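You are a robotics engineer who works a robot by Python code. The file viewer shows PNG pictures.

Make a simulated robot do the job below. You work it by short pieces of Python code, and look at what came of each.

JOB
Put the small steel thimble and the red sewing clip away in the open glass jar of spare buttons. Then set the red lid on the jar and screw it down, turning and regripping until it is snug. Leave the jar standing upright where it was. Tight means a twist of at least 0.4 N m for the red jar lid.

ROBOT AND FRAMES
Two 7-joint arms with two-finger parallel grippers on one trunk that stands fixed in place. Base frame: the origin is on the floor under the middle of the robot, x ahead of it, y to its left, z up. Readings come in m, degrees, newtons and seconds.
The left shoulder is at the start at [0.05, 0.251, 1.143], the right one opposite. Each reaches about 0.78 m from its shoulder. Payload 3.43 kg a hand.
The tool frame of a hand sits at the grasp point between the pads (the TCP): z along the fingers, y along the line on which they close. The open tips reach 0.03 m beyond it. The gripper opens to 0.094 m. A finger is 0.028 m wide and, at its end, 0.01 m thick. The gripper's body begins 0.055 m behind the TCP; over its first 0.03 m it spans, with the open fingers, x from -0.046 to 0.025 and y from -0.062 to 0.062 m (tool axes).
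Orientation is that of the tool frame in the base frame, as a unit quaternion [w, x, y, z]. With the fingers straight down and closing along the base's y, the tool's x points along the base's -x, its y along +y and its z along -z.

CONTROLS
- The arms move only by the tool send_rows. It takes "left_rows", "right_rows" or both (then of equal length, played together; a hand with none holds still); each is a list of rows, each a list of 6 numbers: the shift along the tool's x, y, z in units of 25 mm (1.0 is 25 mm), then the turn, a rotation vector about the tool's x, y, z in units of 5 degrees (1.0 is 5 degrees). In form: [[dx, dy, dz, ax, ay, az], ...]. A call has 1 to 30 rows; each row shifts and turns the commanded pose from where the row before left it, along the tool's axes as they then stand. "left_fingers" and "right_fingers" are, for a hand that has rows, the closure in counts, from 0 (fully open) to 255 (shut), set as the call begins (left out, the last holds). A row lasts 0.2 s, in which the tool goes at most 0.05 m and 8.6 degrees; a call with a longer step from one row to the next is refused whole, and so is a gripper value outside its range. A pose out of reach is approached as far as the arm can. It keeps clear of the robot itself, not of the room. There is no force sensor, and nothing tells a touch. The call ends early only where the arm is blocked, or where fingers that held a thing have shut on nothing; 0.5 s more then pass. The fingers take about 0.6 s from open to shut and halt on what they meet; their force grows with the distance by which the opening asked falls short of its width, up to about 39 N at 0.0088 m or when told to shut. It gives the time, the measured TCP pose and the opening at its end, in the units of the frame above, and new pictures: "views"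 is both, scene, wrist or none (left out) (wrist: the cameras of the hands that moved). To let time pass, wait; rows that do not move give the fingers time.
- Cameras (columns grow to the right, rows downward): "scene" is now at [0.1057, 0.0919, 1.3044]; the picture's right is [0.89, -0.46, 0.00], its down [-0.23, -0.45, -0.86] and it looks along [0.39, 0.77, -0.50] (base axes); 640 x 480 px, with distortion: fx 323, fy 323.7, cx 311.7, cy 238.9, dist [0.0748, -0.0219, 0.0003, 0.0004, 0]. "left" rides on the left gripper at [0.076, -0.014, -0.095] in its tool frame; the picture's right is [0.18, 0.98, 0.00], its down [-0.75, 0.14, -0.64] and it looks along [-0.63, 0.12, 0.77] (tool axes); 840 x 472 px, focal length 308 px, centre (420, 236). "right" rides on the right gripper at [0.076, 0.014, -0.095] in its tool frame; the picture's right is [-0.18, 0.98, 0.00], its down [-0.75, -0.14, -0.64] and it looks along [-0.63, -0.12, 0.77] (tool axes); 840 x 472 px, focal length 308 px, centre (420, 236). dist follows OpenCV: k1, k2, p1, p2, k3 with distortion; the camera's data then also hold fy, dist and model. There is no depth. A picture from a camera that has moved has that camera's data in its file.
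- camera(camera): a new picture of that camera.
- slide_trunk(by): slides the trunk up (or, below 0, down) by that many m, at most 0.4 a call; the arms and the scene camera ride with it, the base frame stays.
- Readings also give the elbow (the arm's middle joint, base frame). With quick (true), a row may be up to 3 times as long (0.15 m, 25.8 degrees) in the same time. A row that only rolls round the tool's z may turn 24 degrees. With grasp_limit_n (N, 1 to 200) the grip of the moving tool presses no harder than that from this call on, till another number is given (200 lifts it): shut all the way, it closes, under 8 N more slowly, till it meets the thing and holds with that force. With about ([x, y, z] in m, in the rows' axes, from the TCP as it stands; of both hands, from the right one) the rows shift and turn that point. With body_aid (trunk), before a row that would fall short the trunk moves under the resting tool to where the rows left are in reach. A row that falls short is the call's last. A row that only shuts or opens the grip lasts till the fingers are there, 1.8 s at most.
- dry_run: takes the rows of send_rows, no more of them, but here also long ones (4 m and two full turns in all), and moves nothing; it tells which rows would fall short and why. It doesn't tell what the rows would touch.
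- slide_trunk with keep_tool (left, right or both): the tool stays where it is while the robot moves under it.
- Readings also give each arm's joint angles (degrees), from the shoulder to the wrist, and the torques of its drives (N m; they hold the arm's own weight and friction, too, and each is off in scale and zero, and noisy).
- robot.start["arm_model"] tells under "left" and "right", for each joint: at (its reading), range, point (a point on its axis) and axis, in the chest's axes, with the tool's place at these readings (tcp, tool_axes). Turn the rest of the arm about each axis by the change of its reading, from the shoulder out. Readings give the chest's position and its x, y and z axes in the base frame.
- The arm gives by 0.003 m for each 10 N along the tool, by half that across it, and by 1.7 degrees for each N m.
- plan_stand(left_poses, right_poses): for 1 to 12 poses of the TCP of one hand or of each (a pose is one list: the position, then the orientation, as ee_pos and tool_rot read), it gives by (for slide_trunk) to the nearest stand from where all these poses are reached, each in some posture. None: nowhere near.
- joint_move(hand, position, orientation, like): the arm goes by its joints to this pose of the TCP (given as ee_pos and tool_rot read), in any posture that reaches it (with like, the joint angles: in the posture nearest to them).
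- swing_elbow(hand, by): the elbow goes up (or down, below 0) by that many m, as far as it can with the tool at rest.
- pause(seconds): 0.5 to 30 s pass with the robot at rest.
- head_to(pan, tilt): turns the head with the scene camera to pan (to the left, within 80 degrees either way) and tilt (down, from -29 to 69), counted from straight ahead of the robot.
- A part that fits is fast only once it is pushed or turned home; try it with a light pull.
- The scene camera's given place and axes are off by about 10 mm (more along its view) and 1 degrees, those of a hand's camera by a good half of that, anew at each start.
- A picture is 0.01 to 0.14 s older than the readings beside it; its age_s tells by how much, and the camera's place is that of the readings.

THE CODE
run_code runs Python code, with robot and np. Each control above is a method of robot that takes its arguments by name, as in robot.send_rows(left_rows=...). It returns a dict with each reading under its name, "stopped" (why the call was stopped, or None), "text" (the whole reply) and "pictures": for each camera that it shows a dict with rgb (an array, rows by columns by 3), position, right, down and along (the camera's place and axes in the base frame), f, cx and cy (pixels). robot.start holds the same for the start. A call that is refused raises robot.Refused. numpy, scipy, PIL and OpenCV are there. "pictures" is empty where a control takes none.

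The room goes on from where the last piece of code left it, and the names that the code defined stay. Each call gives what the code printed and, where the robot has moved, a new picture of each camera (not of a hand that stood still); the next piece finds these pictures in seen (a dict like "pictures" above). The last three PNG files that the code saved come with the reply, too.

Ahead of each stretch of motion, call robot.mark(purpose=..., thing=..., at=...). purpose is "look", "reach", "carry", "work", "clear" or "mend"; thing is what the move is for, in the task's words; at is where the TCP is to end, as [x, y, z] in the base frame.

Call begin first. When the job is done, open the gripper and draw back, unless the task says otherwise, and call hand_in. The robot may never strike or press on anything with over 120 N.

Request:
begin()

```text
The code runs in /workdir/runs/start0.
clock: 0.0
left_ee_pos: [0.2882, 0.3238, 1.1171]
left_tool_rot: [0.0, -0.001, 1.0, 0.0]
left_opening: 0.0939
left_joint angles: [0.1, 118.0, 25.1, 126.7, -53.1, 91.2, -136.5]
left_joint torques: [4.89, 7.15, 4.82, -2.85, -0.05, 0.11, -0.16]
left_elbow: [0.0696, 0.5083, 1.2925]
right_ee_pos: [0.3413, 0.0128, 1.1121]
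right_tool_rot: [0.0, 0.0, 1.0, 0.0]
right_opening: 0.094
right_joint angles: [121.4, 8.3, -92.9, 95.4, -58.9, 89.0, -94.0]
right_joint torques: [10.19, 1.22, 5.96, -2.99, 0.01, 0.08, -0.19]
right_elbow: [0.3062, -0.2733, 1.2969]
trunk travel left (down, up): [-0.358, 0.073]
chest position: [-0.0001, 0.0, 1.1429]
chest axes: [[1.0, 0.0, 0.0], [0.0, 1.0, 0.0], [0.0, 0.0, 1.0]]
head pan, tilt: [62.8, 30.3]
at 0 s; pictures: scene, right, left
```

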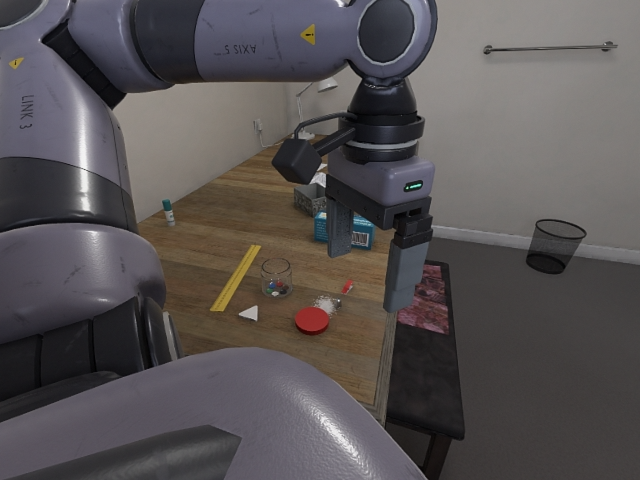

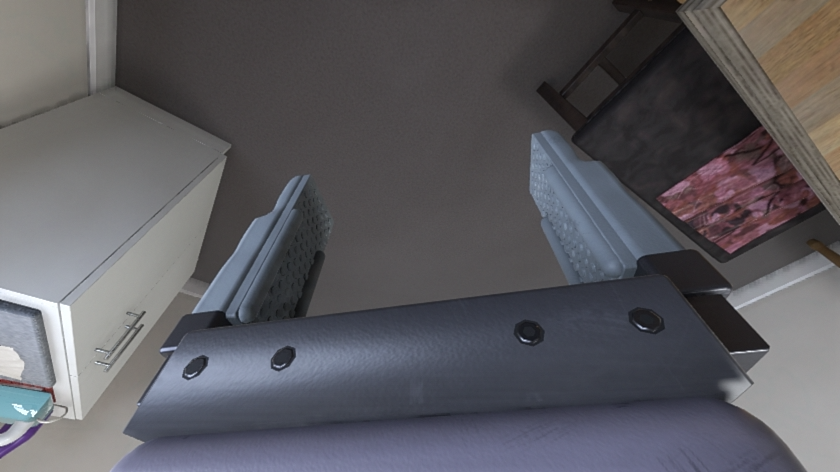

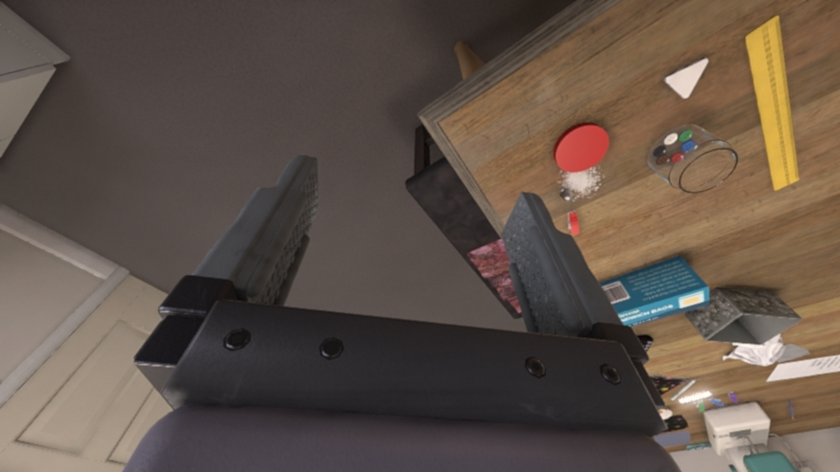

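```python
import cv2, json
from PIL import Image
s=robot.start
print(s.keys())
for k,p in s['pictures'].items():
    print(k,{a:(b if a!='rgb' else b.shape) for a,b in p.items()})
print(s['arm_model'])
def crop(p,x0,y0,x1,y1,k,name):
    im=Image.fromarray(p['rgb']).crop((x0,y0,x1,y1)).resize(((x1-x0)*k,(y1-y0)*k),Image.BICUBIC); im.save(name)
crop(s['pictures']['scene'],220,230,400,365,6,'a.png')
crop(s['pictures']['left'],520,90,760,250,5,'b.png')
```

```text
dict_keys(['stopped', 'text', 'clock', 'left_ee_pos', 'left_tool_rot', 'left_opening', 'left_joint angles', 'left_joint torques', 'left_elbow', 'right_ee_pos', 'right_tool_rot', 'right_opening', 'right_joint angles', 'right_joint torques', 'right_elbow', 'trunk travel left (down, up)', 'chest position', 'chest axes', 'head pan, tilt', 'pictures', 'arm_model'])
scene {'position': array([0.1057, 0.0919, 1.3044]), 'right': array([ 0.8894, -0.457 ,  0.    ]), 'down': array([-0.2307, -0.4491, -0.8632]), 'along': array([ 0.3945,  0.7678, -0.5049]), 'f': 323.0, 'cx': 311.7, 'cy': 238.9, 'fy': 323.7, 'dist': array([ 0.0748, -0.0219,  0.0003,  0.0004,  0.    ]), 'model': 'radial', 'age_s': 0.116, 'rgb': (480, 640, 3)}
right {'position': array([0.2653, 0.0254, 1.2071]), 'right': array([ 1.844e-01,  9.829e-01, -6.000e-04]), 'down': array([ 0.7539, -0.141 ,  0.6416]), 'along': array([ 0.6306, -0.1188, -0.767 ]), 'f': 307.9, 'cx': 420.0, 'cy': 236.0, 'age_s': 0.091, 'rgb': (472, 840, 3)}
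left {'position': array([0.2115, 0.3098, 1.2123]), 'right': array([-1.854e-01,  9.826e-01, -2.000e-04]), 'down': array([0.7532, 0.1422, 0.6423]), 'along': array([ 0.6311,  0.1189, -0.7666]), 'f': 307.9, 'cx': 420.0, 'cy': 236.0, 'age_s': 0.089, 'rgb': (472, 840, 3)}
{'left': {'at': [0.1, 117.95, 25.13, 126.7, -53.05, 91.23, -136.5], 'range': [[-66.0, 170.0], [-23.0, 147.0], [-147.0, 147.0], [2.0, 144.0], [-164.0, 164.0], [-115.0, 115.0], [-172.0, 172.0]], 'point': [[0.05, 0.1867, 0.0], [0.05, 0.2511, 0.0], [0.0499, 0.33, 0.0418], [0.0679, 0.51, 0.147], [0.1456, 0.4585, 0.1611], [0.2877, 0.3238, 0.1654], [0.2877, 0.3238, 0.1104]], 'axis': [[0.0, -1.0, 0.0], [1.0, 0.0, 0.0017], [0.0008, -0.8833, -0.4687], [0.426, 0.4244, -0.799], [-0.7259, 0.6875, -0.0219], [0.6876, 0.7261, -0.0001], [-0.0003, 0.0004, 1.0]], 'slides': [False, False, False, False, False, False, False], 'tcp': [0.2878, 0.3238, -0.0246], 'tool_axes': [[-1.0, -0.0009, -0.0003], [-0.0009, 1.0, -0.0004], [0.0003, -0.0004, -1.0]]}, 'right': {'at': [121.43, 8.3, -92.94, 95.44, -58.89, 88.98, -93.95], 'range': [[-66.0, 170.0], [-23.0, 147.0], [-147.0, 147.0], [2.0, 144.0], [-164.0, 164.0], [-115.0, 115.0], [-172.0, 172.0]], 'point': [[0.05, -0.1867, 0.0], [0.05, -0.2511, 0.0], [0.1254, -0.264, 0.0461], [0.3043, -0.2744, 0.1542], [0.3277, -0.1834, 0.1629], [0.3413, 0.0119, 0.1595], [0.3413, 0.0119, 0.1045]], 'axis': [[0.0, -1.0, 0.0], [0.5215, 0.0, -0.8533], [0.8443, -0.1444, 0.516], [-0.5145, 0.0507, 0.856], [0.0691, 0.9975, -0.0176], [-0.9976, 0.0691, -0.0001], [0.0001, 0.0002, -1.0]], 'slides': [False, False, False, False, False, False, False], 'tcp': [0.3413, 0.012, -0.0305], 'tool_axes': [[-1.0, 0.0001, -0.0001], [0.0001, 1.0, 0.0002], [0.0001, 0.0002, -1.0]]}}
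at 0 s; pictures: a.png, b.png
```

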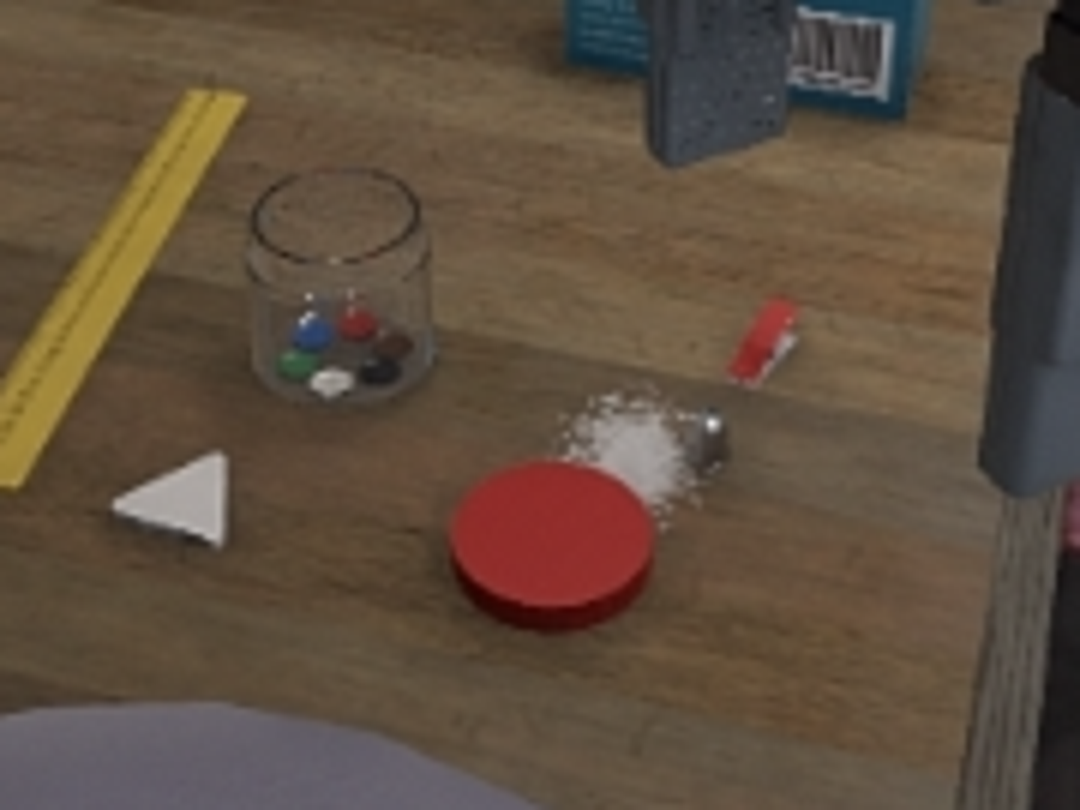

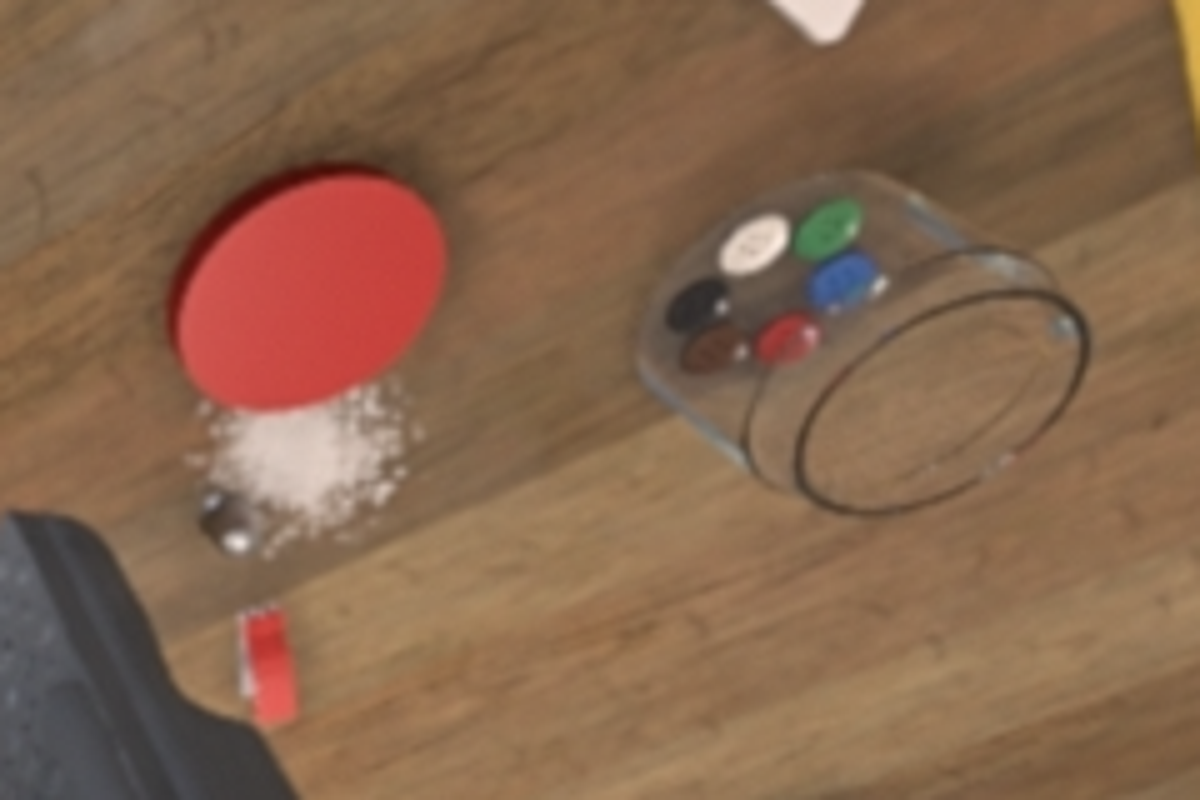

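```python
def ray(p,u,v):
    fx=p['f']; fy=p.get('fy',fx)
    if 'dist' in p:
        K=np.array([[fx,0,p['cx']],[0,fy,p['cy']],[0,0,1.]])
        x,y=cv2.undistortPoints(np.array([[[u,v]]],float),K,np.array(p['dist']))[0,0]
    else: x,y=(u-p['cx'])/fx,(v-p['cy'])/fy
    d=np.array(p['along'])+x*np.array(p['right'])+y*np.array(p['down'])
    return np.array(p['position']),d/np.linalg.norm(d)
def proj(p,X):
    X=np.atleast_2d(X)-p['position']; fx=p['f']; fy=p.get('fy',fx)
    x=X@p['right']/(X@p['along']); y=X@p['down']/(X@p['along'])
    if 'dist' in p:
        k1,k2,p1,p2,k3=p['dist']; r2=x*x+y*y; g=1+k1*r2+k2*r2**2+k3*r2**3
        x,y=x*g+2*p1*x*y+p2*(r2+2*x*x), y*g+p1*(r2+2*y*y)+2*p2*x*y
    return np.stack([fx*x+p['cx'],fy*y+p['cy']],-1)
def tri(*rs):
    A=np.zeros((3,3));b=np.zeros(3)
    for o,d in rs:
        M=np.eye(3)-np.outer(d,d);A+=M;b+=M@o
    X=np.linalg.solve(A,b)
    return X,[np.linalg.norm(np.cross(X-o,d)) for o,d in rs]
def onz(p,u,v,z):
    o,d=ray(p,u,v); return o+d*(z-o[2])/d[2]
np.set_printoptions(precision=4,suppress=True)
S0=s['pictures']['scene'];L0=s['pictures']['left']
fs=lambda u,v:(220+u/6-.5,230+v/6-.5); fl=lambda u,v:(520+u/5-.5,90+v/5-.5)
pts={'lid':((552,535),(312,292)),'white':((331,382),(755,244)),'green':((298,364),(828,229)),'red':((356,325),(787,340)),'blue':((312,333),(842,282)),'rim':((336,215),(943,403)),'thimble':((711,440),(228,520)),'clip':((765,335),(270,665))}
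for k,(a,b) in pts.items(): print(k,*tri(ray(S0,*fs(*a)),ray(L0,*fl(*b))))
for k,a,b in [('chalk1',fs(113,507),(708,59)),('chalk2',fs(222,453),(685,98)),('chalk3',fs(222,545),(666,79)),('ruler',fs(247,96),(774,190)),('ruler2',fs(190,90),(798,180)),('ruler3',(211,309),(779,15)),('ruler4',(223,311),(746,36))]:
    print(k,*tri(ray(S0,*a),ray(L0,*b)))
R0=s['pictures']['right']
print('corner',*tri(ray(R0,677,10),ray(L0,418,114)))
```

```text
lid [0.3642 0.5957 0.7556] [np.float64(0.00016182666923167605), np.float64(0.00016182666923168055)]
white [0.3254 0.7293 0.7476] [np.float64(0.0020940142009672853), np.float64(0.002094014200967163)]
green [0.3177 0.7509 0.7448] [np.float64(0.0019946964212787196), np.float64(0.001994696421278773)]
red [0.3528 0.7668 0.7429] [np.float64(0.002677757298491307), np.float64(0.002677757298491376)]
blue [0.3316 0.768  0.745 ] [np.float64(0.002566649899023598), np.float64(0.0025666498990237537)]
rim [0.338  0.7453 0.8228] [np.float64(0.0016652495509963726), np.float64(0.0016652495509963173)]
thimble [0.4389 0.6004 0.7703] [np.float64(0.0001808622630398555), np.float64(0.00018086226303993177)]
clip [0.4875 0.6377 0.7797] [np.float64(0.0007921037906309085), np.float64(0.0007921037906308888)]
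chalk1 [0.2211 0.7155 0.7316] [np.float64(0.0011716775101065888), np.float64(0.0011716775101065203)]
chalk2 [0.2694 0.7126 0.7429] [np.float64(0.002269815903170771), np.float64(0.002269815903170899)]
chalk3 [0.255  0.6789 0.727 ] [np.float64(0.0005211300663705531), np.float64(0.0005211300663704626)]
ruler [0.3777 0.9885 0.7379] [np.float64(0.0031882791510704682), np.float64(0.0031882791510706096)]
ruler2 [0.3579 1.0342 0.7224] [np.float64(0.002976911848240512), np.float64(0.00297691184824059)]
ruler3 [0.1633 0.7568 0.7401] [np.float64(0.00014226659700312098), np.float64(0.00014226659700306916)]
ruler4 [0.1891 0.7405 0.735 ] [np.float64(0.000635565524527078), np.float64(0.0006355655245272319)]
corner [0.36   0.3343 0.7364] [np.float64(0.006942782813346708), np.float64(0.0069427828133467135)]
at 0 s; pictures: none, as the robot has not moved
```

```python
from scipy.spatial.transform import Rotation as Rot, Slerp
from scipy.optimize import least_squares
AM=s['arm_model']
def fk(q,chest,hand='left',full=False):
    m=AM[hand]; R=np.eye(3); t=np.zeros(3); P=[];A=[]
    for i in range(7):
        a=np.array(m['axis'][i]); a=a/np.linalg.norm(a); p=np.array(m['point'][i])
        P.append(R@p+t+chest);A.append(R@a)
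        Ri=Rot.from_rotvec(a*np.radians(q[i]-m['at'][i])).as_matrix()
        t=R@(p-Ri@p)+t; R=R@Ri
    X=R@np.array(m['tcp'])+t+chest; RT=R@np.array(m['tool_axes']).T
    return (X,RT,np.array(P),np.array(A)) if full else (X,RT)
def q2R(q): return Rot.from_quat([q[1],q[2],q[3],q[0]]).as_matrix()
def R2q(R):
    x,y,z,w=Rot.from_matrix(R).as_quat(); return [float(w),float(x),float(y),float(z)]
Rdown=np.diag([-1.,1,-1])
def Rz(a): return Rot.from_euler('z',a,degrees=True).as_matrix()
for e in (2,5,8,12,16,20,25,30):
    q=list(AM['left']['at']);q[3]=e;X,RT,P,A=fk(q,np.zeros(3),full=True);print(e,np.linalg.norm(P[5]-P[1]))
for k,z in [('lid',.753),('thimble',.745),('clip',.745),('rim',.82),('white',.742)]:
    a,b=pts[k];print(k,onz(S0,*fs(*a),z),onz(L0,*fl(*b),z))
for nm,p in [('jar',[.338,.75,.845]),('thimble',[.455,.62,.768]),('clip',[.51,.67,.768]),('lid',[.364,.596,.768])]:
    print(nm,robot.plan_stand(left_poses=[p+R2q(Rz(40)@Rdown)])['text'])
crop(S0,260,110,460,330,4,'a.png')
crop(L0,540,150,620,250,10,'b.png')
crop(S0,320,270,370,320,16,'c.png')
```

```text
2 0.5861538971785991
5 0.5867342019050228
8 0.586912496176606
12 0.5865247006348852
16 0.5854225070650264
20 0.5836072594073433
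25 0.580338922093913
30 0.5759661863574048
lid [0.3653 0.5981 0.753 ] [0.3652 0.5973 0.753 ]
thimble [0.4549 0.6244 0.745 ] [0.4518 0.617  0.745 ]
clip [0.5138 0.6739 0.745 ] [0.5088 0.664  0.745 ]
rim [0.3382 0.7506 0.82  ] [0.3401 0.7471 0.82  ]
white [0.326  0.7373 0.742 ] [0.3284 0.7329 0.742 ]
jar by: None
thimble by: -0.2
clip by: None
lid by: -0.1
at 0 s; pictures: scene, a.png, b.png, c.png
```

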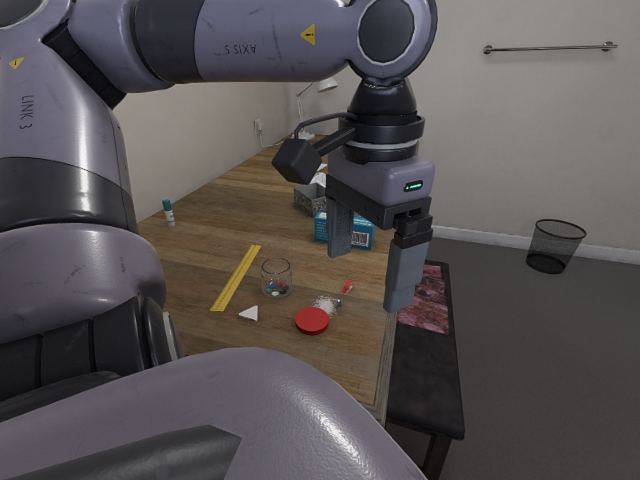

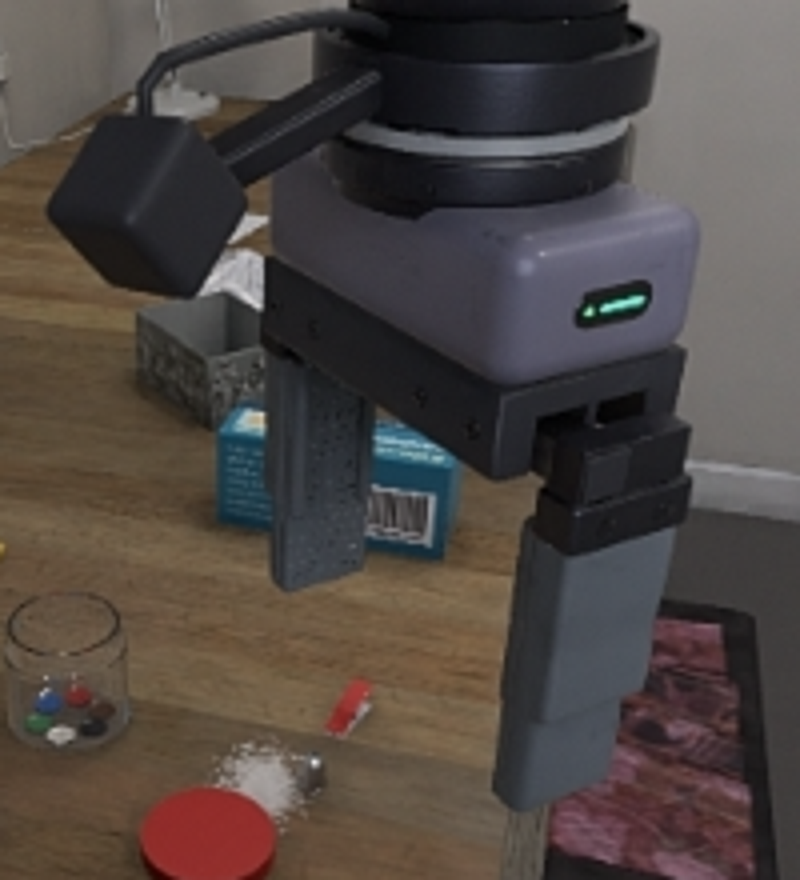

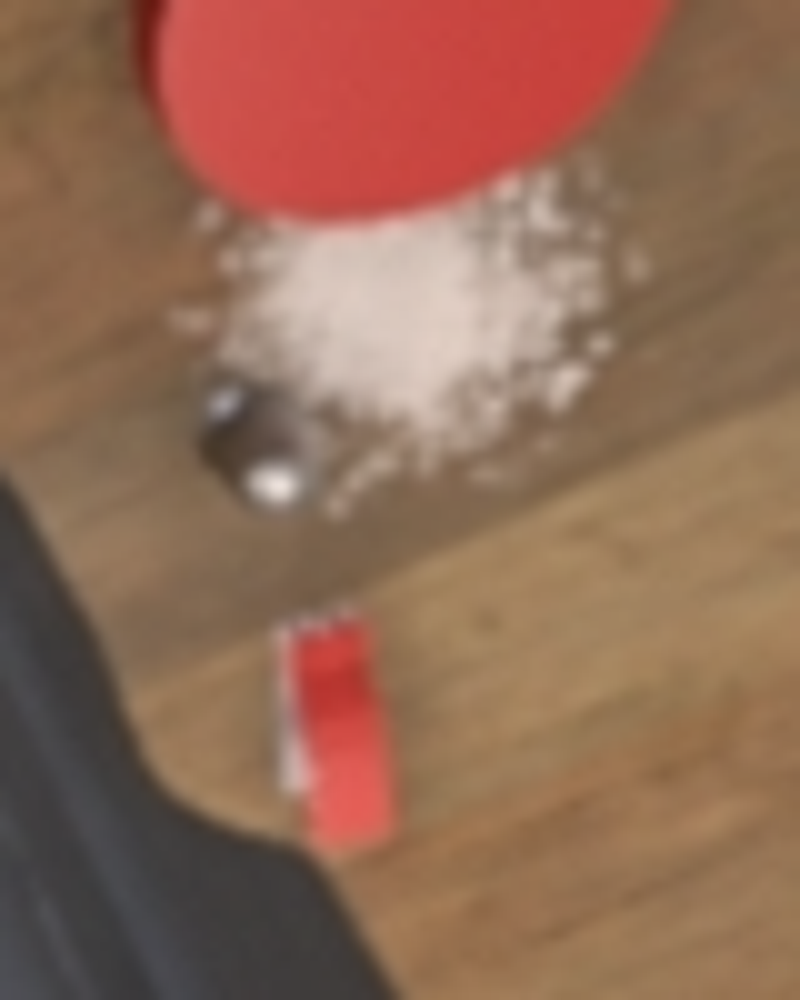

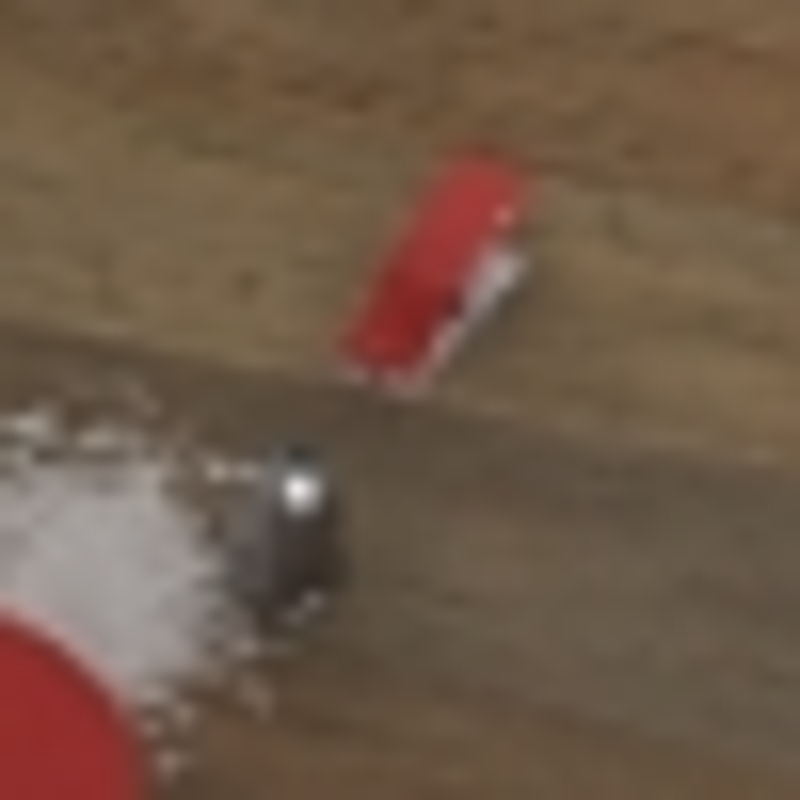

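```python
SH=np.array([.05,.2511])
def lean(p,deg):
    d=np.array(p[:2])-SH; d/=np.linalg.norm(d)
    ax=np.array([d[1],-d[0],0])   # tips point outward
    return Rot.from_rotvec(ax*np.radians(deg)).as_matrix()
print((lean([.5,.25],10)@Rdown)[:,2])
for nm,p in [('jar',[.338,.75,.845]),('clip',[.51,.67,.768])]:
  for t in (0,1,2,4,6,10,14,18,22):
    r=robot.plan_stand(left_poses=[p+R2q(lean(p,t)@Rz(40)@Rdown)])
    print(nm,t,r['text'])
for z in (.735,.75):
    print('clip ends',onz(L0,540+32.5-.5,150+62.5-.5,z+.003),onz(L0,540+35.2-.5,150+84.5-.5,z+.014),onz(S0,320+380/16-.5,270+370/16-.5,z+.003),onz(S0,320+490/16-.5,270+160/16-.5,z+.014))
    print('table',onz(L0,418,114,z),onz(L0,590,0,z),onz(L0,500,235,z),onz(S0,385,420,z),onz(S0,397,315,z))
    print('box',onz(S0,315,241,z),onz(S0,371,249,z),onz(L0,680,256,z))
```

```text
[ 0.1736 -0.0004 -0.9848]
jar 0 by: None
jar 1 by: None
jar 2 by: None
jar 4 by: None
jar 6 by: -0.1
jar 10 by: -0.1
jar 14 by: -0.1
jar 18 by: -0.1
jar 22 by: -0.1
clip 0 by: None
clip 1 by: None
clip 2 by: None
clip 4 by: None
clip 6 by: None
clip 10 by: None
clip 14 by: None
clip 18 by: None
clip 22 by: -0.2
clip ends [0.4907 0.6541 0.738 ] [0.5319 0.6774 0.749 ] [0.493  0.6594 0.738 ] [0.5327 0.6876 0.749 ]
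table [0.3676 0.3361 0.735 ] [0.1931 0.5192 0.735 ] [0.5719 0.5419 0.735 ] [0.3771 0.3375 0.735 ] [0.5682 0.5304 0.735 ]
box [0.5542 0.9398 0.735 ] [0.6948 0.8095 0.735 ] [0.5561 0.9404 0.735 ]
clip ends [0.4819 0.6432 0.753 ] [0.5215 0.6655 0.764 ] [0.4828 0.6444 0.753 ] [0.5211 0.6715 0.764 ]
table [0.3627 0.3352 0.75  ] [0.1937 0.5126 0.75  ] [0.5606 0.5346 0.75  ] [0.37  0.331 0.75 ] [0.5561 0.5188 0.75  ]
box [0.5424 0.9175 0.75  ] [0.6793 0.7906 0.75  ] [0.5453 0.9206 0.75  ]
at 0 s; pictures: scene
```

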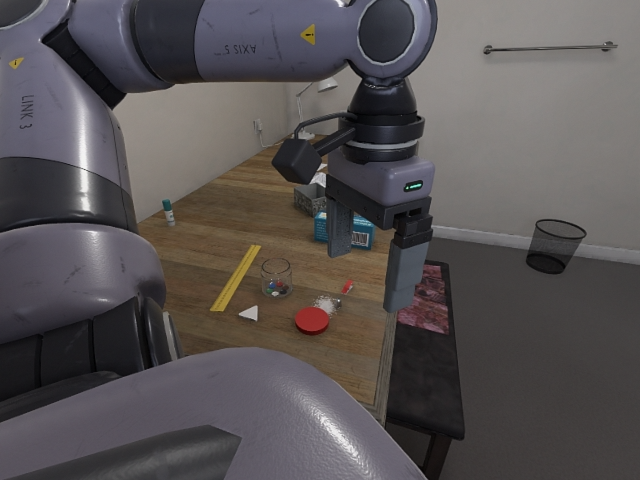

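```python
def rows_from(poses,p0,R0):
    rows=[];p,R=np.array(p0,float),R0
    for p1,R1 in poses:
        d=R.T@(np.array(p1)-p)/.025; w=np.degrees(Rot.from_matrix(R.T@R1).as_rotvec())/5
        rows.append([float(x) for x in list(d)+list(w)]);p,R=np.array(p1,float),R1
    return rows
def Y(yaw): return Rz(yaw)@Rdown
p0=np.array(s['left_ee_pos']);Rs=q2R(s['left_tool_rot'])
d=np.array([.338,.75])-SH;print(np.linalg.norm(d));d/=np.linalg.norm(d)
for rr in (.565,.572,.577,.582,.586):
    p=np.r_[SH+d*rr,.953]
    r=robot.dry_run(left_rows=rows_from([([.38,.55,1.0],Y(120)),(p,Y(200))],p0,Rs));print(rr,r['text'])
print(r.keys())
```

```text
0.5760600749921835
0.565 every row is in reach
0.572 every row is in reach
0.577 every row is in reach
0.582 every row is in reach
0.586 every row is in reach
dict_keys(['stopped', 'text', 'every row is in reach', 'pictures'])
at 0 s; pictures: scene
```

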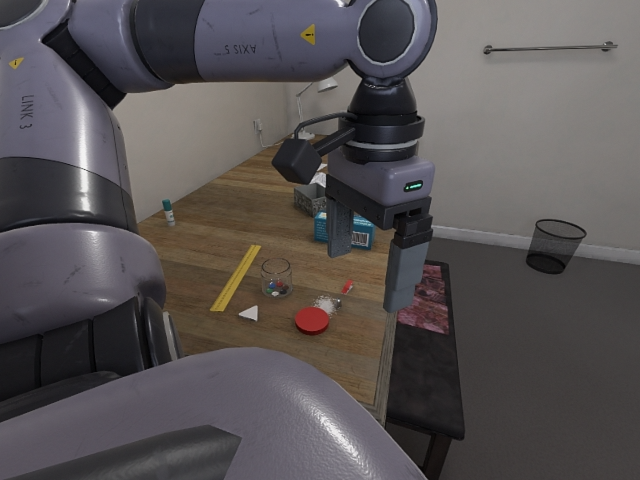

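```python
from scipy.interpolate import BPoly
LOG=[]   # (name, picture, tcp pos, tcp rot)
cur={'p':p0.copy(),'R':Rs.copy(),'yaw':0.,'lean':np.zeros(3)}
last=s
LOG.append(('start',L0,p0.copy(),Rs.copy()))
def show(r):
    print({k:r[k] for k in r if k.startswith('left') or k in('stopped','clock','chest position')})
def snap(name):
    r=robot.camera(camera='left');pic=r['pictures']['left']
    LOG.append((name,pic,np.array(last['left_ee_pos']),q2R(last['left_tool_rot'])));return pic
def leanvec(p,deg): return Rot.from_matrix(lean(p,deg)).as_rotvec()
def prof(n,ramp=.25):
    t=(np.arange(n)+.5)/n; v=np.minimum(1,np.minimum(t,1-t)/ramp); return np.cumsum(v)/v.sum()
def path(ctrl,yaw=None,lv=None,n=None,speed=.028,ramp=.25,rs=(0,1)):
    C=np.array([cur['p']]+[np.array(c,float) for c in ctrl])
    yaw=cur['yaw'] if yaw is None else yaw; lv=cur['lean'] if lv is None else np.array(lv,float)
    B=BPoly(C[:,None,:],[0,1]);u=np.linspace(0,1,400);P=B(u);L=np.r_[0,np.cumsum(np.linalg.norm(np.diff(P,axis=0),axis=1))]+u*1e-9
    ang=np.hypot(abs(yaw-cur['yaw']),np.degrees(np.linalg.norm(lv-cur['lean'])))/(rs[1]-rs[0])
    if n is None: n=int(min(30,max(2,np.ceil(max(L[-1]/speed,ang/8)/(1-ramp)))))
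    poses=[]
    for f in prof(n,ramp):
        g=np.clip((f-rs[0])/(rs[1]-rs[0]),0,1)
        poses.append((B(np.interp(f*L[-1],L,u)),Rot.from_rotvec(cur['lean']*(1-g)+lv*g).as_matrix()@Y(cur['yaw']*(1-g)+yaw*g)))
    return poses,yaw,lv
def go(pl,fingers=None,dry=False,**kw):
    global last
    poses,yaw,lv=pl;rows=rows_from(poses,cur['p'],cur['R'])
    if dry: print(len(rows),robot.dry_run(left_rows=rows)['text']);return
    if fingers is not None: kw['left_fingers']=int(fingers)
    last=robot.send_rows(left_rows=rows,**kw)
    cur.update(p=poses[-1][0].copy(),R=poses[-1][1].copy(),yaw=yaw,lean=lv)
    show(last);Rm=q2R(last['left_tool_rot'])
    print('err mm',(np.array(last['left_ee_pos'])-cur['p'])*1000,'deg',np.degrees(Rot.from_matrix(Rm@cur['R'].T).as_rotvec()))
    return last
cnt=lambda w:int(round(255*(1-w/.094)))
robot.mark(purpose='reach',thing='small steel thimble',at=[.453,.62,.77])
last=robot.slide_trunk(by=-.12);show(last)
snap('low')
cur['p']=np.array(last['left_ee_pos'])
pl=path([[.40,.54,.99],[.45,.617,.87]],yaw=195,n=30,ramp=.2)
go(pl,dry=True)
```

```text
{'stopped': None, 'clock': 2.0, 'left_ee_pos': [0.287, 0.3241, 0.9986], 'left_tool_rot': [0.001, 0.0, 1.0, 0.0], 'left_opening': 0.0939, 'left_joint angles': [0.3, 118.1, 25.1, 126.6, -52.9, 91.2, -136.6], 'left_joint torques': [4.59, 6.71, 4.66, -2.49, -0.13, 0.03, -0.13], 'left_elbow': [0.0679, 0.5089, 1.1708], 'chest position': [-0.0002, -0.0001, 1.0218]}
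30 every row is in reach
at 2 s; pictures: scene, right, left
```

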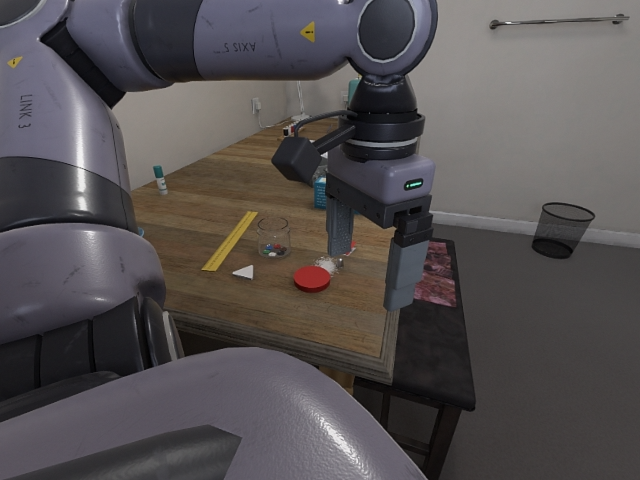

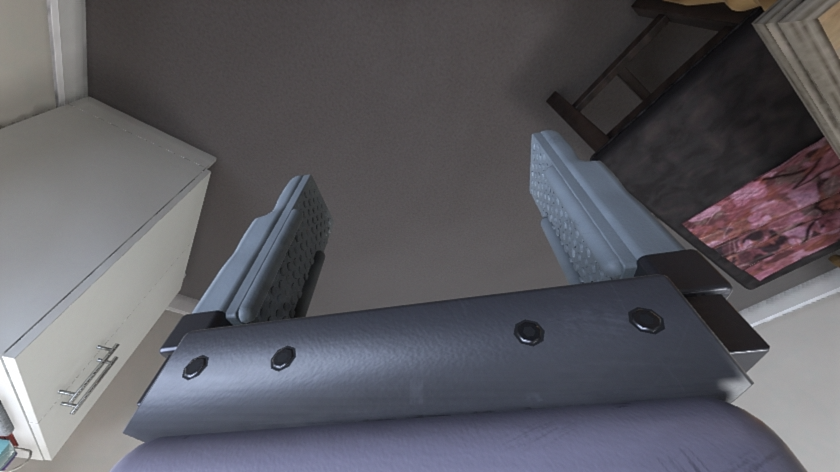

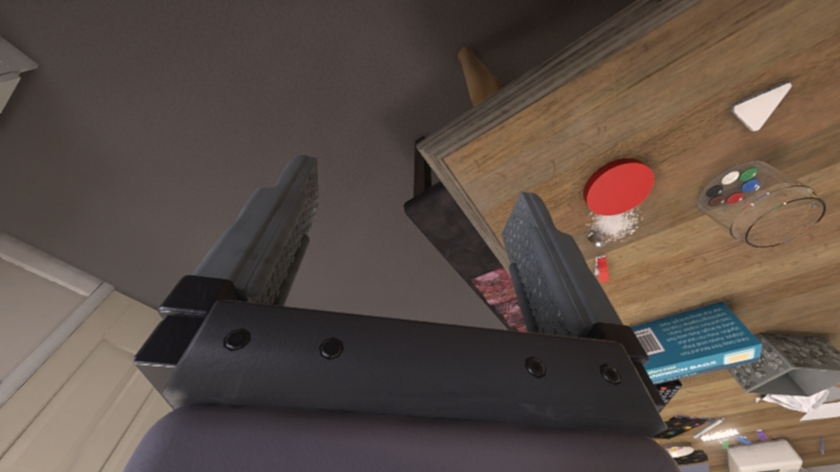

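```python
S1=seen['scene']
print(tri(ray(L0,582,148),ray(LOG[-1][1],619.5,188.5)),tri(ray(S0,311.5,318.7),ray(S1,311.3,276.5)))
go(pl,fingers=cnt(.046))
pic=snap('hov1')
```

```text
(array([0.3654, 0.5949, 0.7561]), [np.float64(0.0012690068634425339), np.float64(0.001269006863442475)]) (array([0.3578, 0.584 , 0.7684]), [np.float64(0.0001915334339356929), np.float64(0.00019153343393551791)])
{'stopped': None, 'clock': 8.4, 'left_ee_pos': [0.4511, 0.6173, 0.8696], 'left_tool_rot': [0.001, 0.991, 0.132, -0.001], 'left_opening': 0.0465, 'left_joint angles': [-50.1, 129.1, 6.5, 51.0, -37.5, 73.1, -11.8], 'left_joint torques': [11.05, 8.09, 3.34, -3.53, -0.05, 0.15, -0.16], 'left_elbow': [0.2089, 0.4794, 1.1302], "left joints allow a turn about the tool's z of": [160.0, -200.0], 'chest position': [-0.0002, -0.0001, 1.0218]}
err mm [ 1.1  0.3 -0.4] deg [-0.1286  0.0987  0.1741]
at 8 s; pictures: scene, left
```

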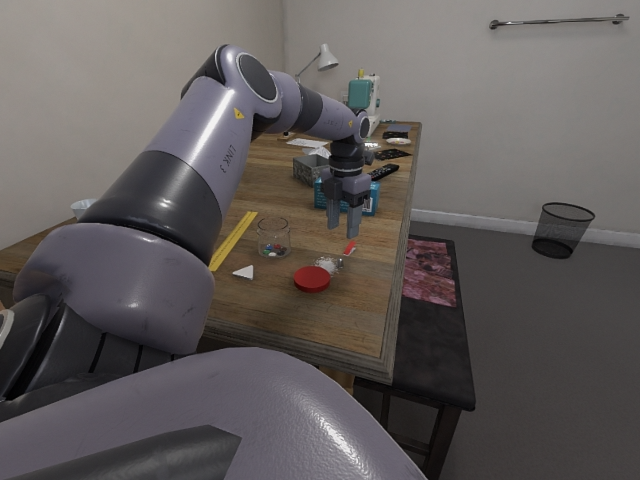

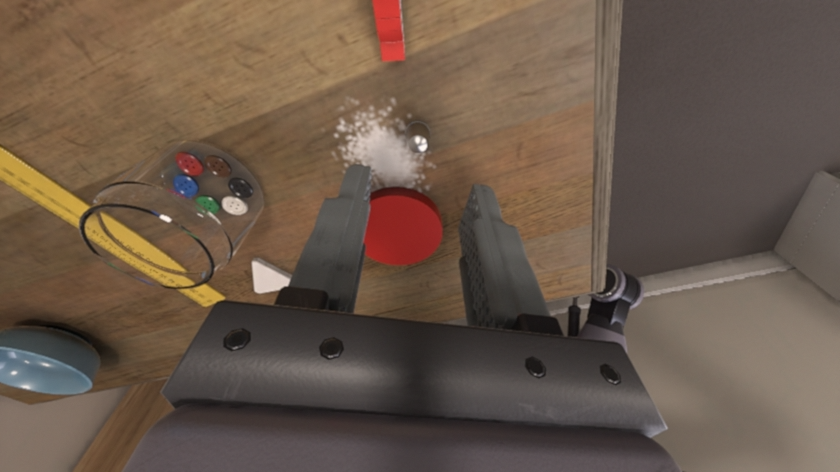

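```python
H1=LOG[-1][1];L1=LOG[1][1]
print({a:b for a,b in H1.items() if a!='rgb'})
crop(H1,320,0,480,170,6,'a.png')
crop(H1,70,130,300,310,5,'b.png')
crop(L1,570,70,840,290,4,'c.png')
```

```text
{'position': array([0.522 , 0.6501, 0.9635]), 'right': array([ 0.4334, -0.9012, -0.0005]), 'down': array([-0.6883, -0.3314,  0.6454]), 'along': array([-0.5817, -0.2794, -0.7638]), 'f': 307.9, 'cx': 420.0, 'cy': 236.0, 'age_s': 0.096}
at 8 s; pictures: a.png, b.png, c.png
```

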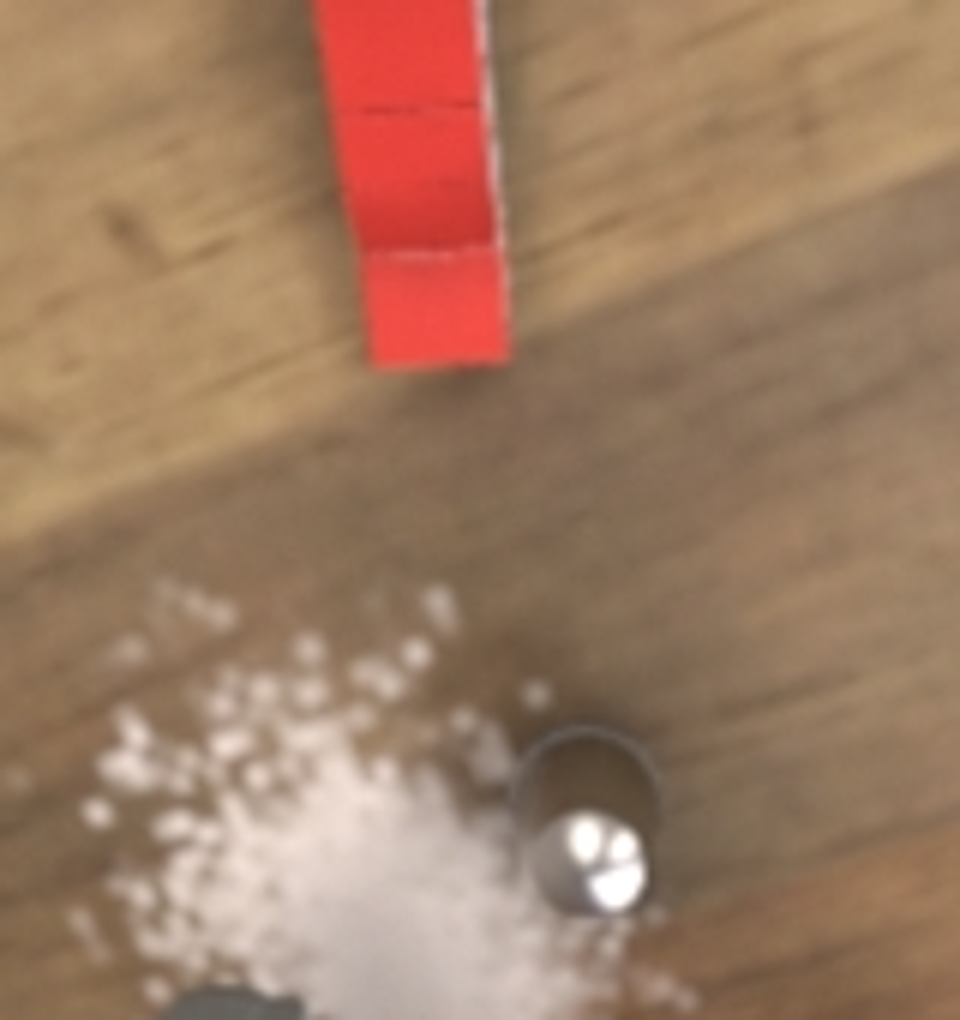

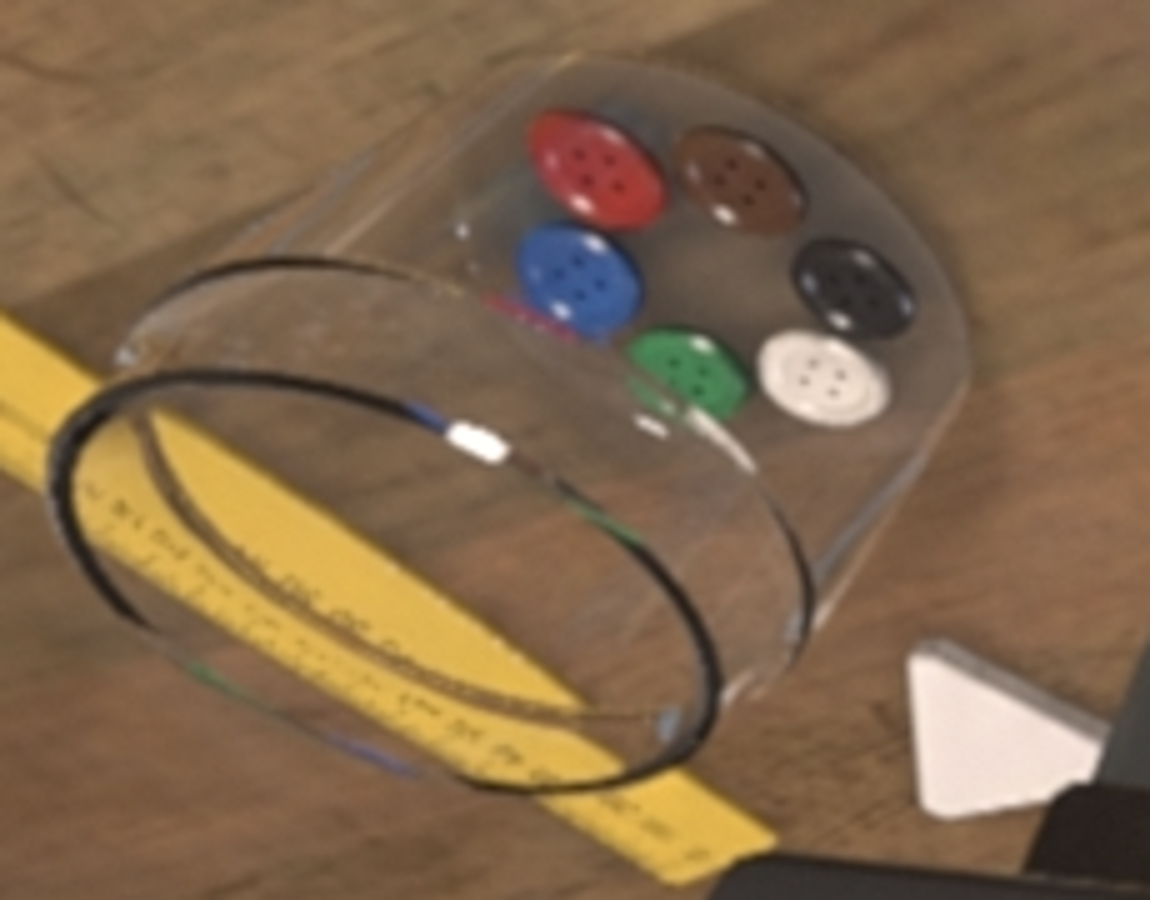

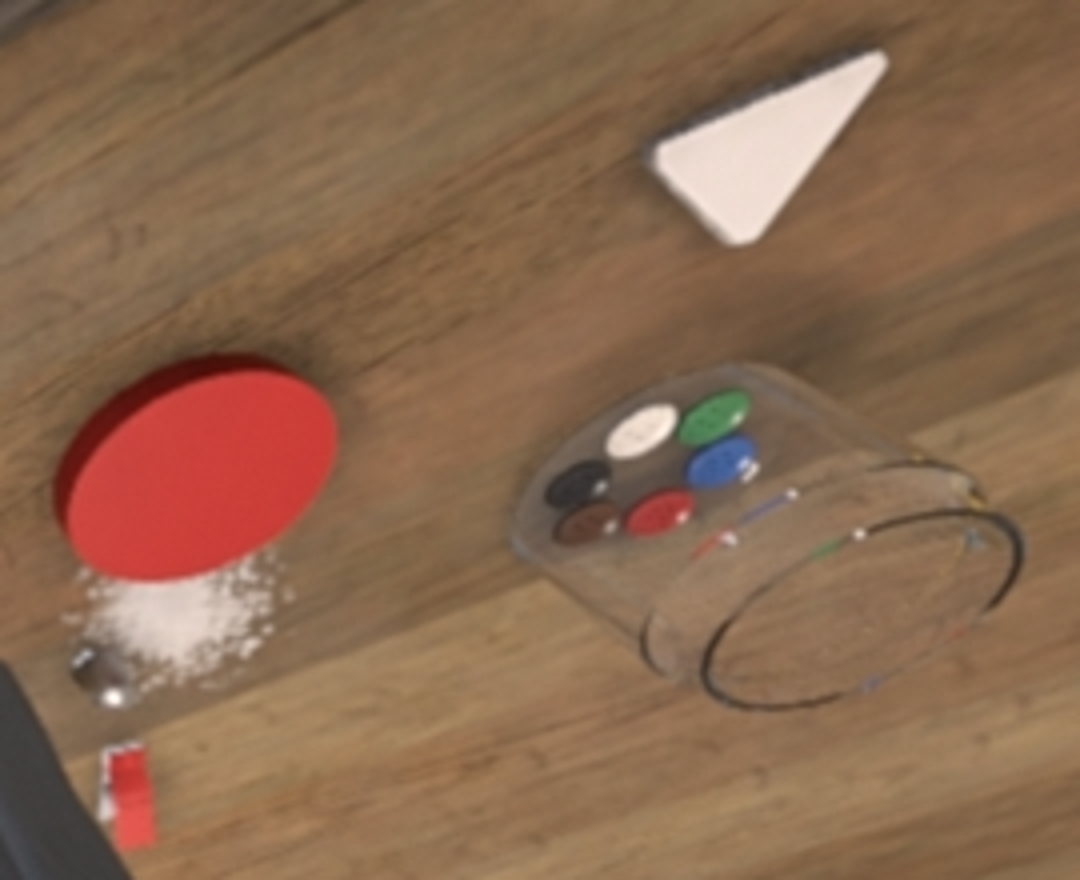

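```python
def cam(p,th):
    M=np.array([p['right'],p['down'],p['along']]).T; U,_,Vt=np.linalg.svd(M);M=U@Vt
    M2=M@Rot.from_rotvec(th[3:6]).as_matrix()
    q=dict(p);q.update(position=np.array(p['position'])+M@th[:3],right=M2[:,0],down=M2[:,1],along=M2[:,2]);
    if 'dist' not in p: q.update(cx=p['cx']-.5,cy=p['cy']-.5)
    return q
def onzv(p,uv,z):
    uv=np.atleast_2d(uv)
    d=p['along']+((uv[:,0]-p['cx'])/p['f'])[:,None]*p['right']+((uv[:,1]-p['cy'])/p['f'])[:,None]*p['down']
    return p['position']+d*((z-p['position'][2])/d[:,2])[:,None]
X0,Y0,RES,NX,NY=.12,.34,.001,620,680
gx,gy=np.meshgrid(X0+np.arange(NX)*RES,Y0+np.arange(NY)*RES)
def woodmask(p):
    im=cv2.GaussianBlur(p['rgb'],(0,0),1.0);hsv=cv2.cvtColor(im,cv2.COLOR_RGB2HSV)
    return (hsv[...,0]>=6)&(hsv[...,0]<=21)&(hsv[...,1]>40)&(hsv[...,1]<150)&(hsv[...,2]>60)
def cylmask(p,c,r,z0,z1):
    a=np.linspace(0,2*np.pi,40);P=np.array([[c[0]+r*np.cos(t),c[1]+r*np.sin(t),z] for t in a for z in (z0,z1)])
    m=np.zeros(p['rgb'].shape[:2],np.uint8)
    P=P[(P-p['position'])@p['along']>.01]
    if len(P)>3: cv2.fillConvexPoly(m,cv2.convexHull(np.clip(proj(p,P),-5000,5000).astype(np.int32)),1)
    return m>0
def ortho(p,z):
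    P=np.stack([gx.ravel(),gy.ravel(),np.full(gx.size,z)],-1);uv=proj(p,P).astype(np.float32)
    front=((P-p['position'])@p['along']>.03).reshape(NY,NX)
    mx,my=uv[:,0].reshape(NY,NX),uv[:,1].reshape(NY,NX)
    im=cv2.remap(p['rgb'],mx,my,cv2.INTER_CUBIC)
    hsv=cv2.cvtColor(p['rgb'],cv2.COLOR_RGB2HSV)
    m=woodmask(p)|(cylmask(p,(.43,.637),.05,z,z)&(hsv[...,2]>130)&(hsv[...,1]<100))
    m&=~cylmask(p,(.34,.748),.05,z,.83)&~cylmask(p,(.452,.617),.014,z,.765)
    m=cv2.remap(m.astype(np.uint8),mx,my,cv2.INTER_NEAREST)>0
    ontab=((gx-.365)+(gy-.335)>.035)&((gy-.335)-(gx-.365)>.035)
    return im,m&front&ontab
def hp(im,m):
    g=np.log(im.astype(np.float32).mean(-1)+5);m=m.astype(np.float32)
    f=lambda s:cv2.GaussianBlur(g*m,(0,0),s)/(cv2.GaussianBlur(m,(0,0),s)+1e-4)
    return (f(1.1)-f(6))*m
def matches(idx,th,z,S=12,W=18,thr=.6,step=14):
    O={};out=[]
    for i in idx:
        c=cam(LOG[i][1],th);im,m=ortho(c,z);O[i]=(c,hp(im,m),m)
    for a in idx:
      for b in idx:
        if b<=a: continue
        ca,A,ma=O[a];cb,B,mb=O[b];ua=[];ub=[]
        for y in range(W+S,NY-W-S,step):
          for x in range(W+S,NX-W-S,step):
            if not(ma[y,x] and mb[y,x]) or ma[y-W:y+W+1,x-W:x+W+1].mean()<.95 or mb[y-W:y+W+1,x-W:x+W+1].mean()<.95: continue
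            r=cv2.matchTemplate(B[y-W-S:y+W+S+1,x-W-S:x+W+S+1],A[y-W:y+W+1,x-W:x+W+1],cv2.TM_CCOEFF_NORMED)
            j,i=np.unravel_index(r.argmax(),r.shape)
            if r[j,i]<thr or min(i,j)<1 or max(i,j)>=2*S: continue
            g=np.array([r[j,i+1]-r[j,i-1],r[j+1,i]-r[j-1,i]])/2;hxy=(r[j+1,i+1]+r[j-1,i-1]-r[j+1,i-1]-r[j-1,i+1])/4
            H=np.array([[r[j,i+1]+r[j,i-1]-2*r[j,i],hxy],[hxy,r[j+1,i]+r[j-1,i]-2*r[j,i]]])
            if np.linalg.eigvalsh(-H)[0]<.012: continue
            dd=-np.linalg.solve(H,g)
            if abs(dd).max()>1.2: continue
            ua.append([X0+x*RES,Y0+y*RES,z]);ub.append([X0+(x+i-S+dd[0])*RES,Y0+(y+j-S+dd[1])*RES,z])
        if len(ua)>3: out.append((a,b,proj(ca,np.array(ua)),proj(cb,np.array(ub))))
    return out
def ba(M,th,z,idx):
    def cams(x): return {i:cam(cam(LOG[i][1],x[:6])|{'cx':420.,'cy':236.},x[7+6*k:13+6*k]) for k,i in enumerate(idx)}
    def res(x):
        C=cams(x);r=[]
        for a,b,ua,ub in M:
            e=((onzv(C[a],ua,x[6])-onzv(C[b],ub,x[6]))[:,:2]/.0006).ravel(); r.append(np.sign(e)*np.sqrt(np.log1p(e*e)))
        r+=[x[:3]/.004,x[3:6]/np.radians(.5)]+[(x[7:].reshape(-1,6)/np.r_[[.0004]*3,[.0015]*3]).ravel()]
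        return np.concatenate(r)
    o=least_squares(res,np.r_[th,z,np.zeros(6*len(idx))],x_scale=.001);cov=np.linalg.inv(o.jac.T@o.jac)
    C=cams(o.x)
    print([(a,b,len(ua),round(float(np.median(np.linalg.norm(onzv(C[a],ua,o.x[6])-onzv(C[b],ub,o.x[6]),axis=1)))*1000,2)) for a,b,ua,ub in M])
    print('th mm',o.x[:3]*1000,'deg',np.degrees(o.x[3:6]),'z',o.x[6],'sd',np.sqrt(np.diag(cov))[:7]*1000)
    return o.x[:6],o.x[6],C
th=np.zeros(6);ZT=.737
fh=lambda u,v:(70+u/5-.5,130+v/5-.5);f1=lambda u,v:(570+u/4-.5,70+v/4-.5)
BT={'white':(fl(755,244),f1(642,431),fh(823,377)),'green':(fl(828,229),f1(714,417),fh(688,374)),'red':(fl(787,340),f1(659,513),fh(597,171)),'blue':(fl(842,282),f1(721,461),fh(579,279))}
for k,v in BT.items(): print(k,*tri(*[ray(LOG[i][1],*v[i]) for i in range(3)]))
for S in (12,5):
    M=matches([0,1,2],th,ZT,S=S);th,ZT,C=ba(M,th,ZT,[0,1,2])
for k,v in BT.items(): print(k,*tri(*[ray(C[i],*v[i]) for i in range(3)]))
Image.fromarray(np.hstack([ortho(C[i],ZT)[0][::-1] for i in (1,2)])).save('a.png')
```

```text
white [0.3267 0.7244 0.7524] [np.float64(0.0009706362507498045), np.float64(0.0018391681017253711), np.float64(0.0018620673088836006)]
green [0.3184 0.7436 0.7522] [np.float64(0.0011055680203279075), np.float64(0.002436028637251678), np.float64(0.0028140487103572795)]
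red [0.3524 0.7569 0.7521] [np.float64(0.000558584566886619), np.float64(0.0025178566098628817), np.float64(0.0029286346703198446)]
blue [0.3317 0.7589 0.7531] [np.float64(0.0005134159052493066), np.float64(0.002588469278829568), np.float64(0.002994517177053086)]
[(0, 1, 415, 0.11)]
th mm [-0.0145  0.045  -0.0253] deg [-0.5212 -0.0663 -0.0897] z 0.7491792854128181 sd [4.     3.9999 3.9999 2.4982 5.9289 6.8042 4.5255]
[(0, 1, 426, 0.11)]
th mm [-0.0152  0.0462 -0.025 ] deg [-0.5263 -0.0991 -0.0591] z 0.7487621469997768 sd [4.     3.9999 3.9999 2.4957 5.9281 6.8047 4.5242]
white [0.3296 0.721  0.7584] [np.float64(0.001320840870227199), np.float64(0.001657807553941824), np.float64(0.002967883178165991)]
green [0.3214 0.7399 0.7582] [np.float64(0.0015242611074026097), np.float64(0.0023098110760776647), np.float64(0.0038225502238297343)]
red [0.3551 0.7528 0.7585] [np.float64(0.0014297181369831752), np.float64(0.0025122103741074117), np.float64(0.003662094287329692)]
blue [0.3346 0.7549 0.7593] [np.float64(0.0014669700670150363), np.float64(0.0026605636696579726), np.float64(0.0038156358188948672)]
at 8 s; pictures: a.png
```

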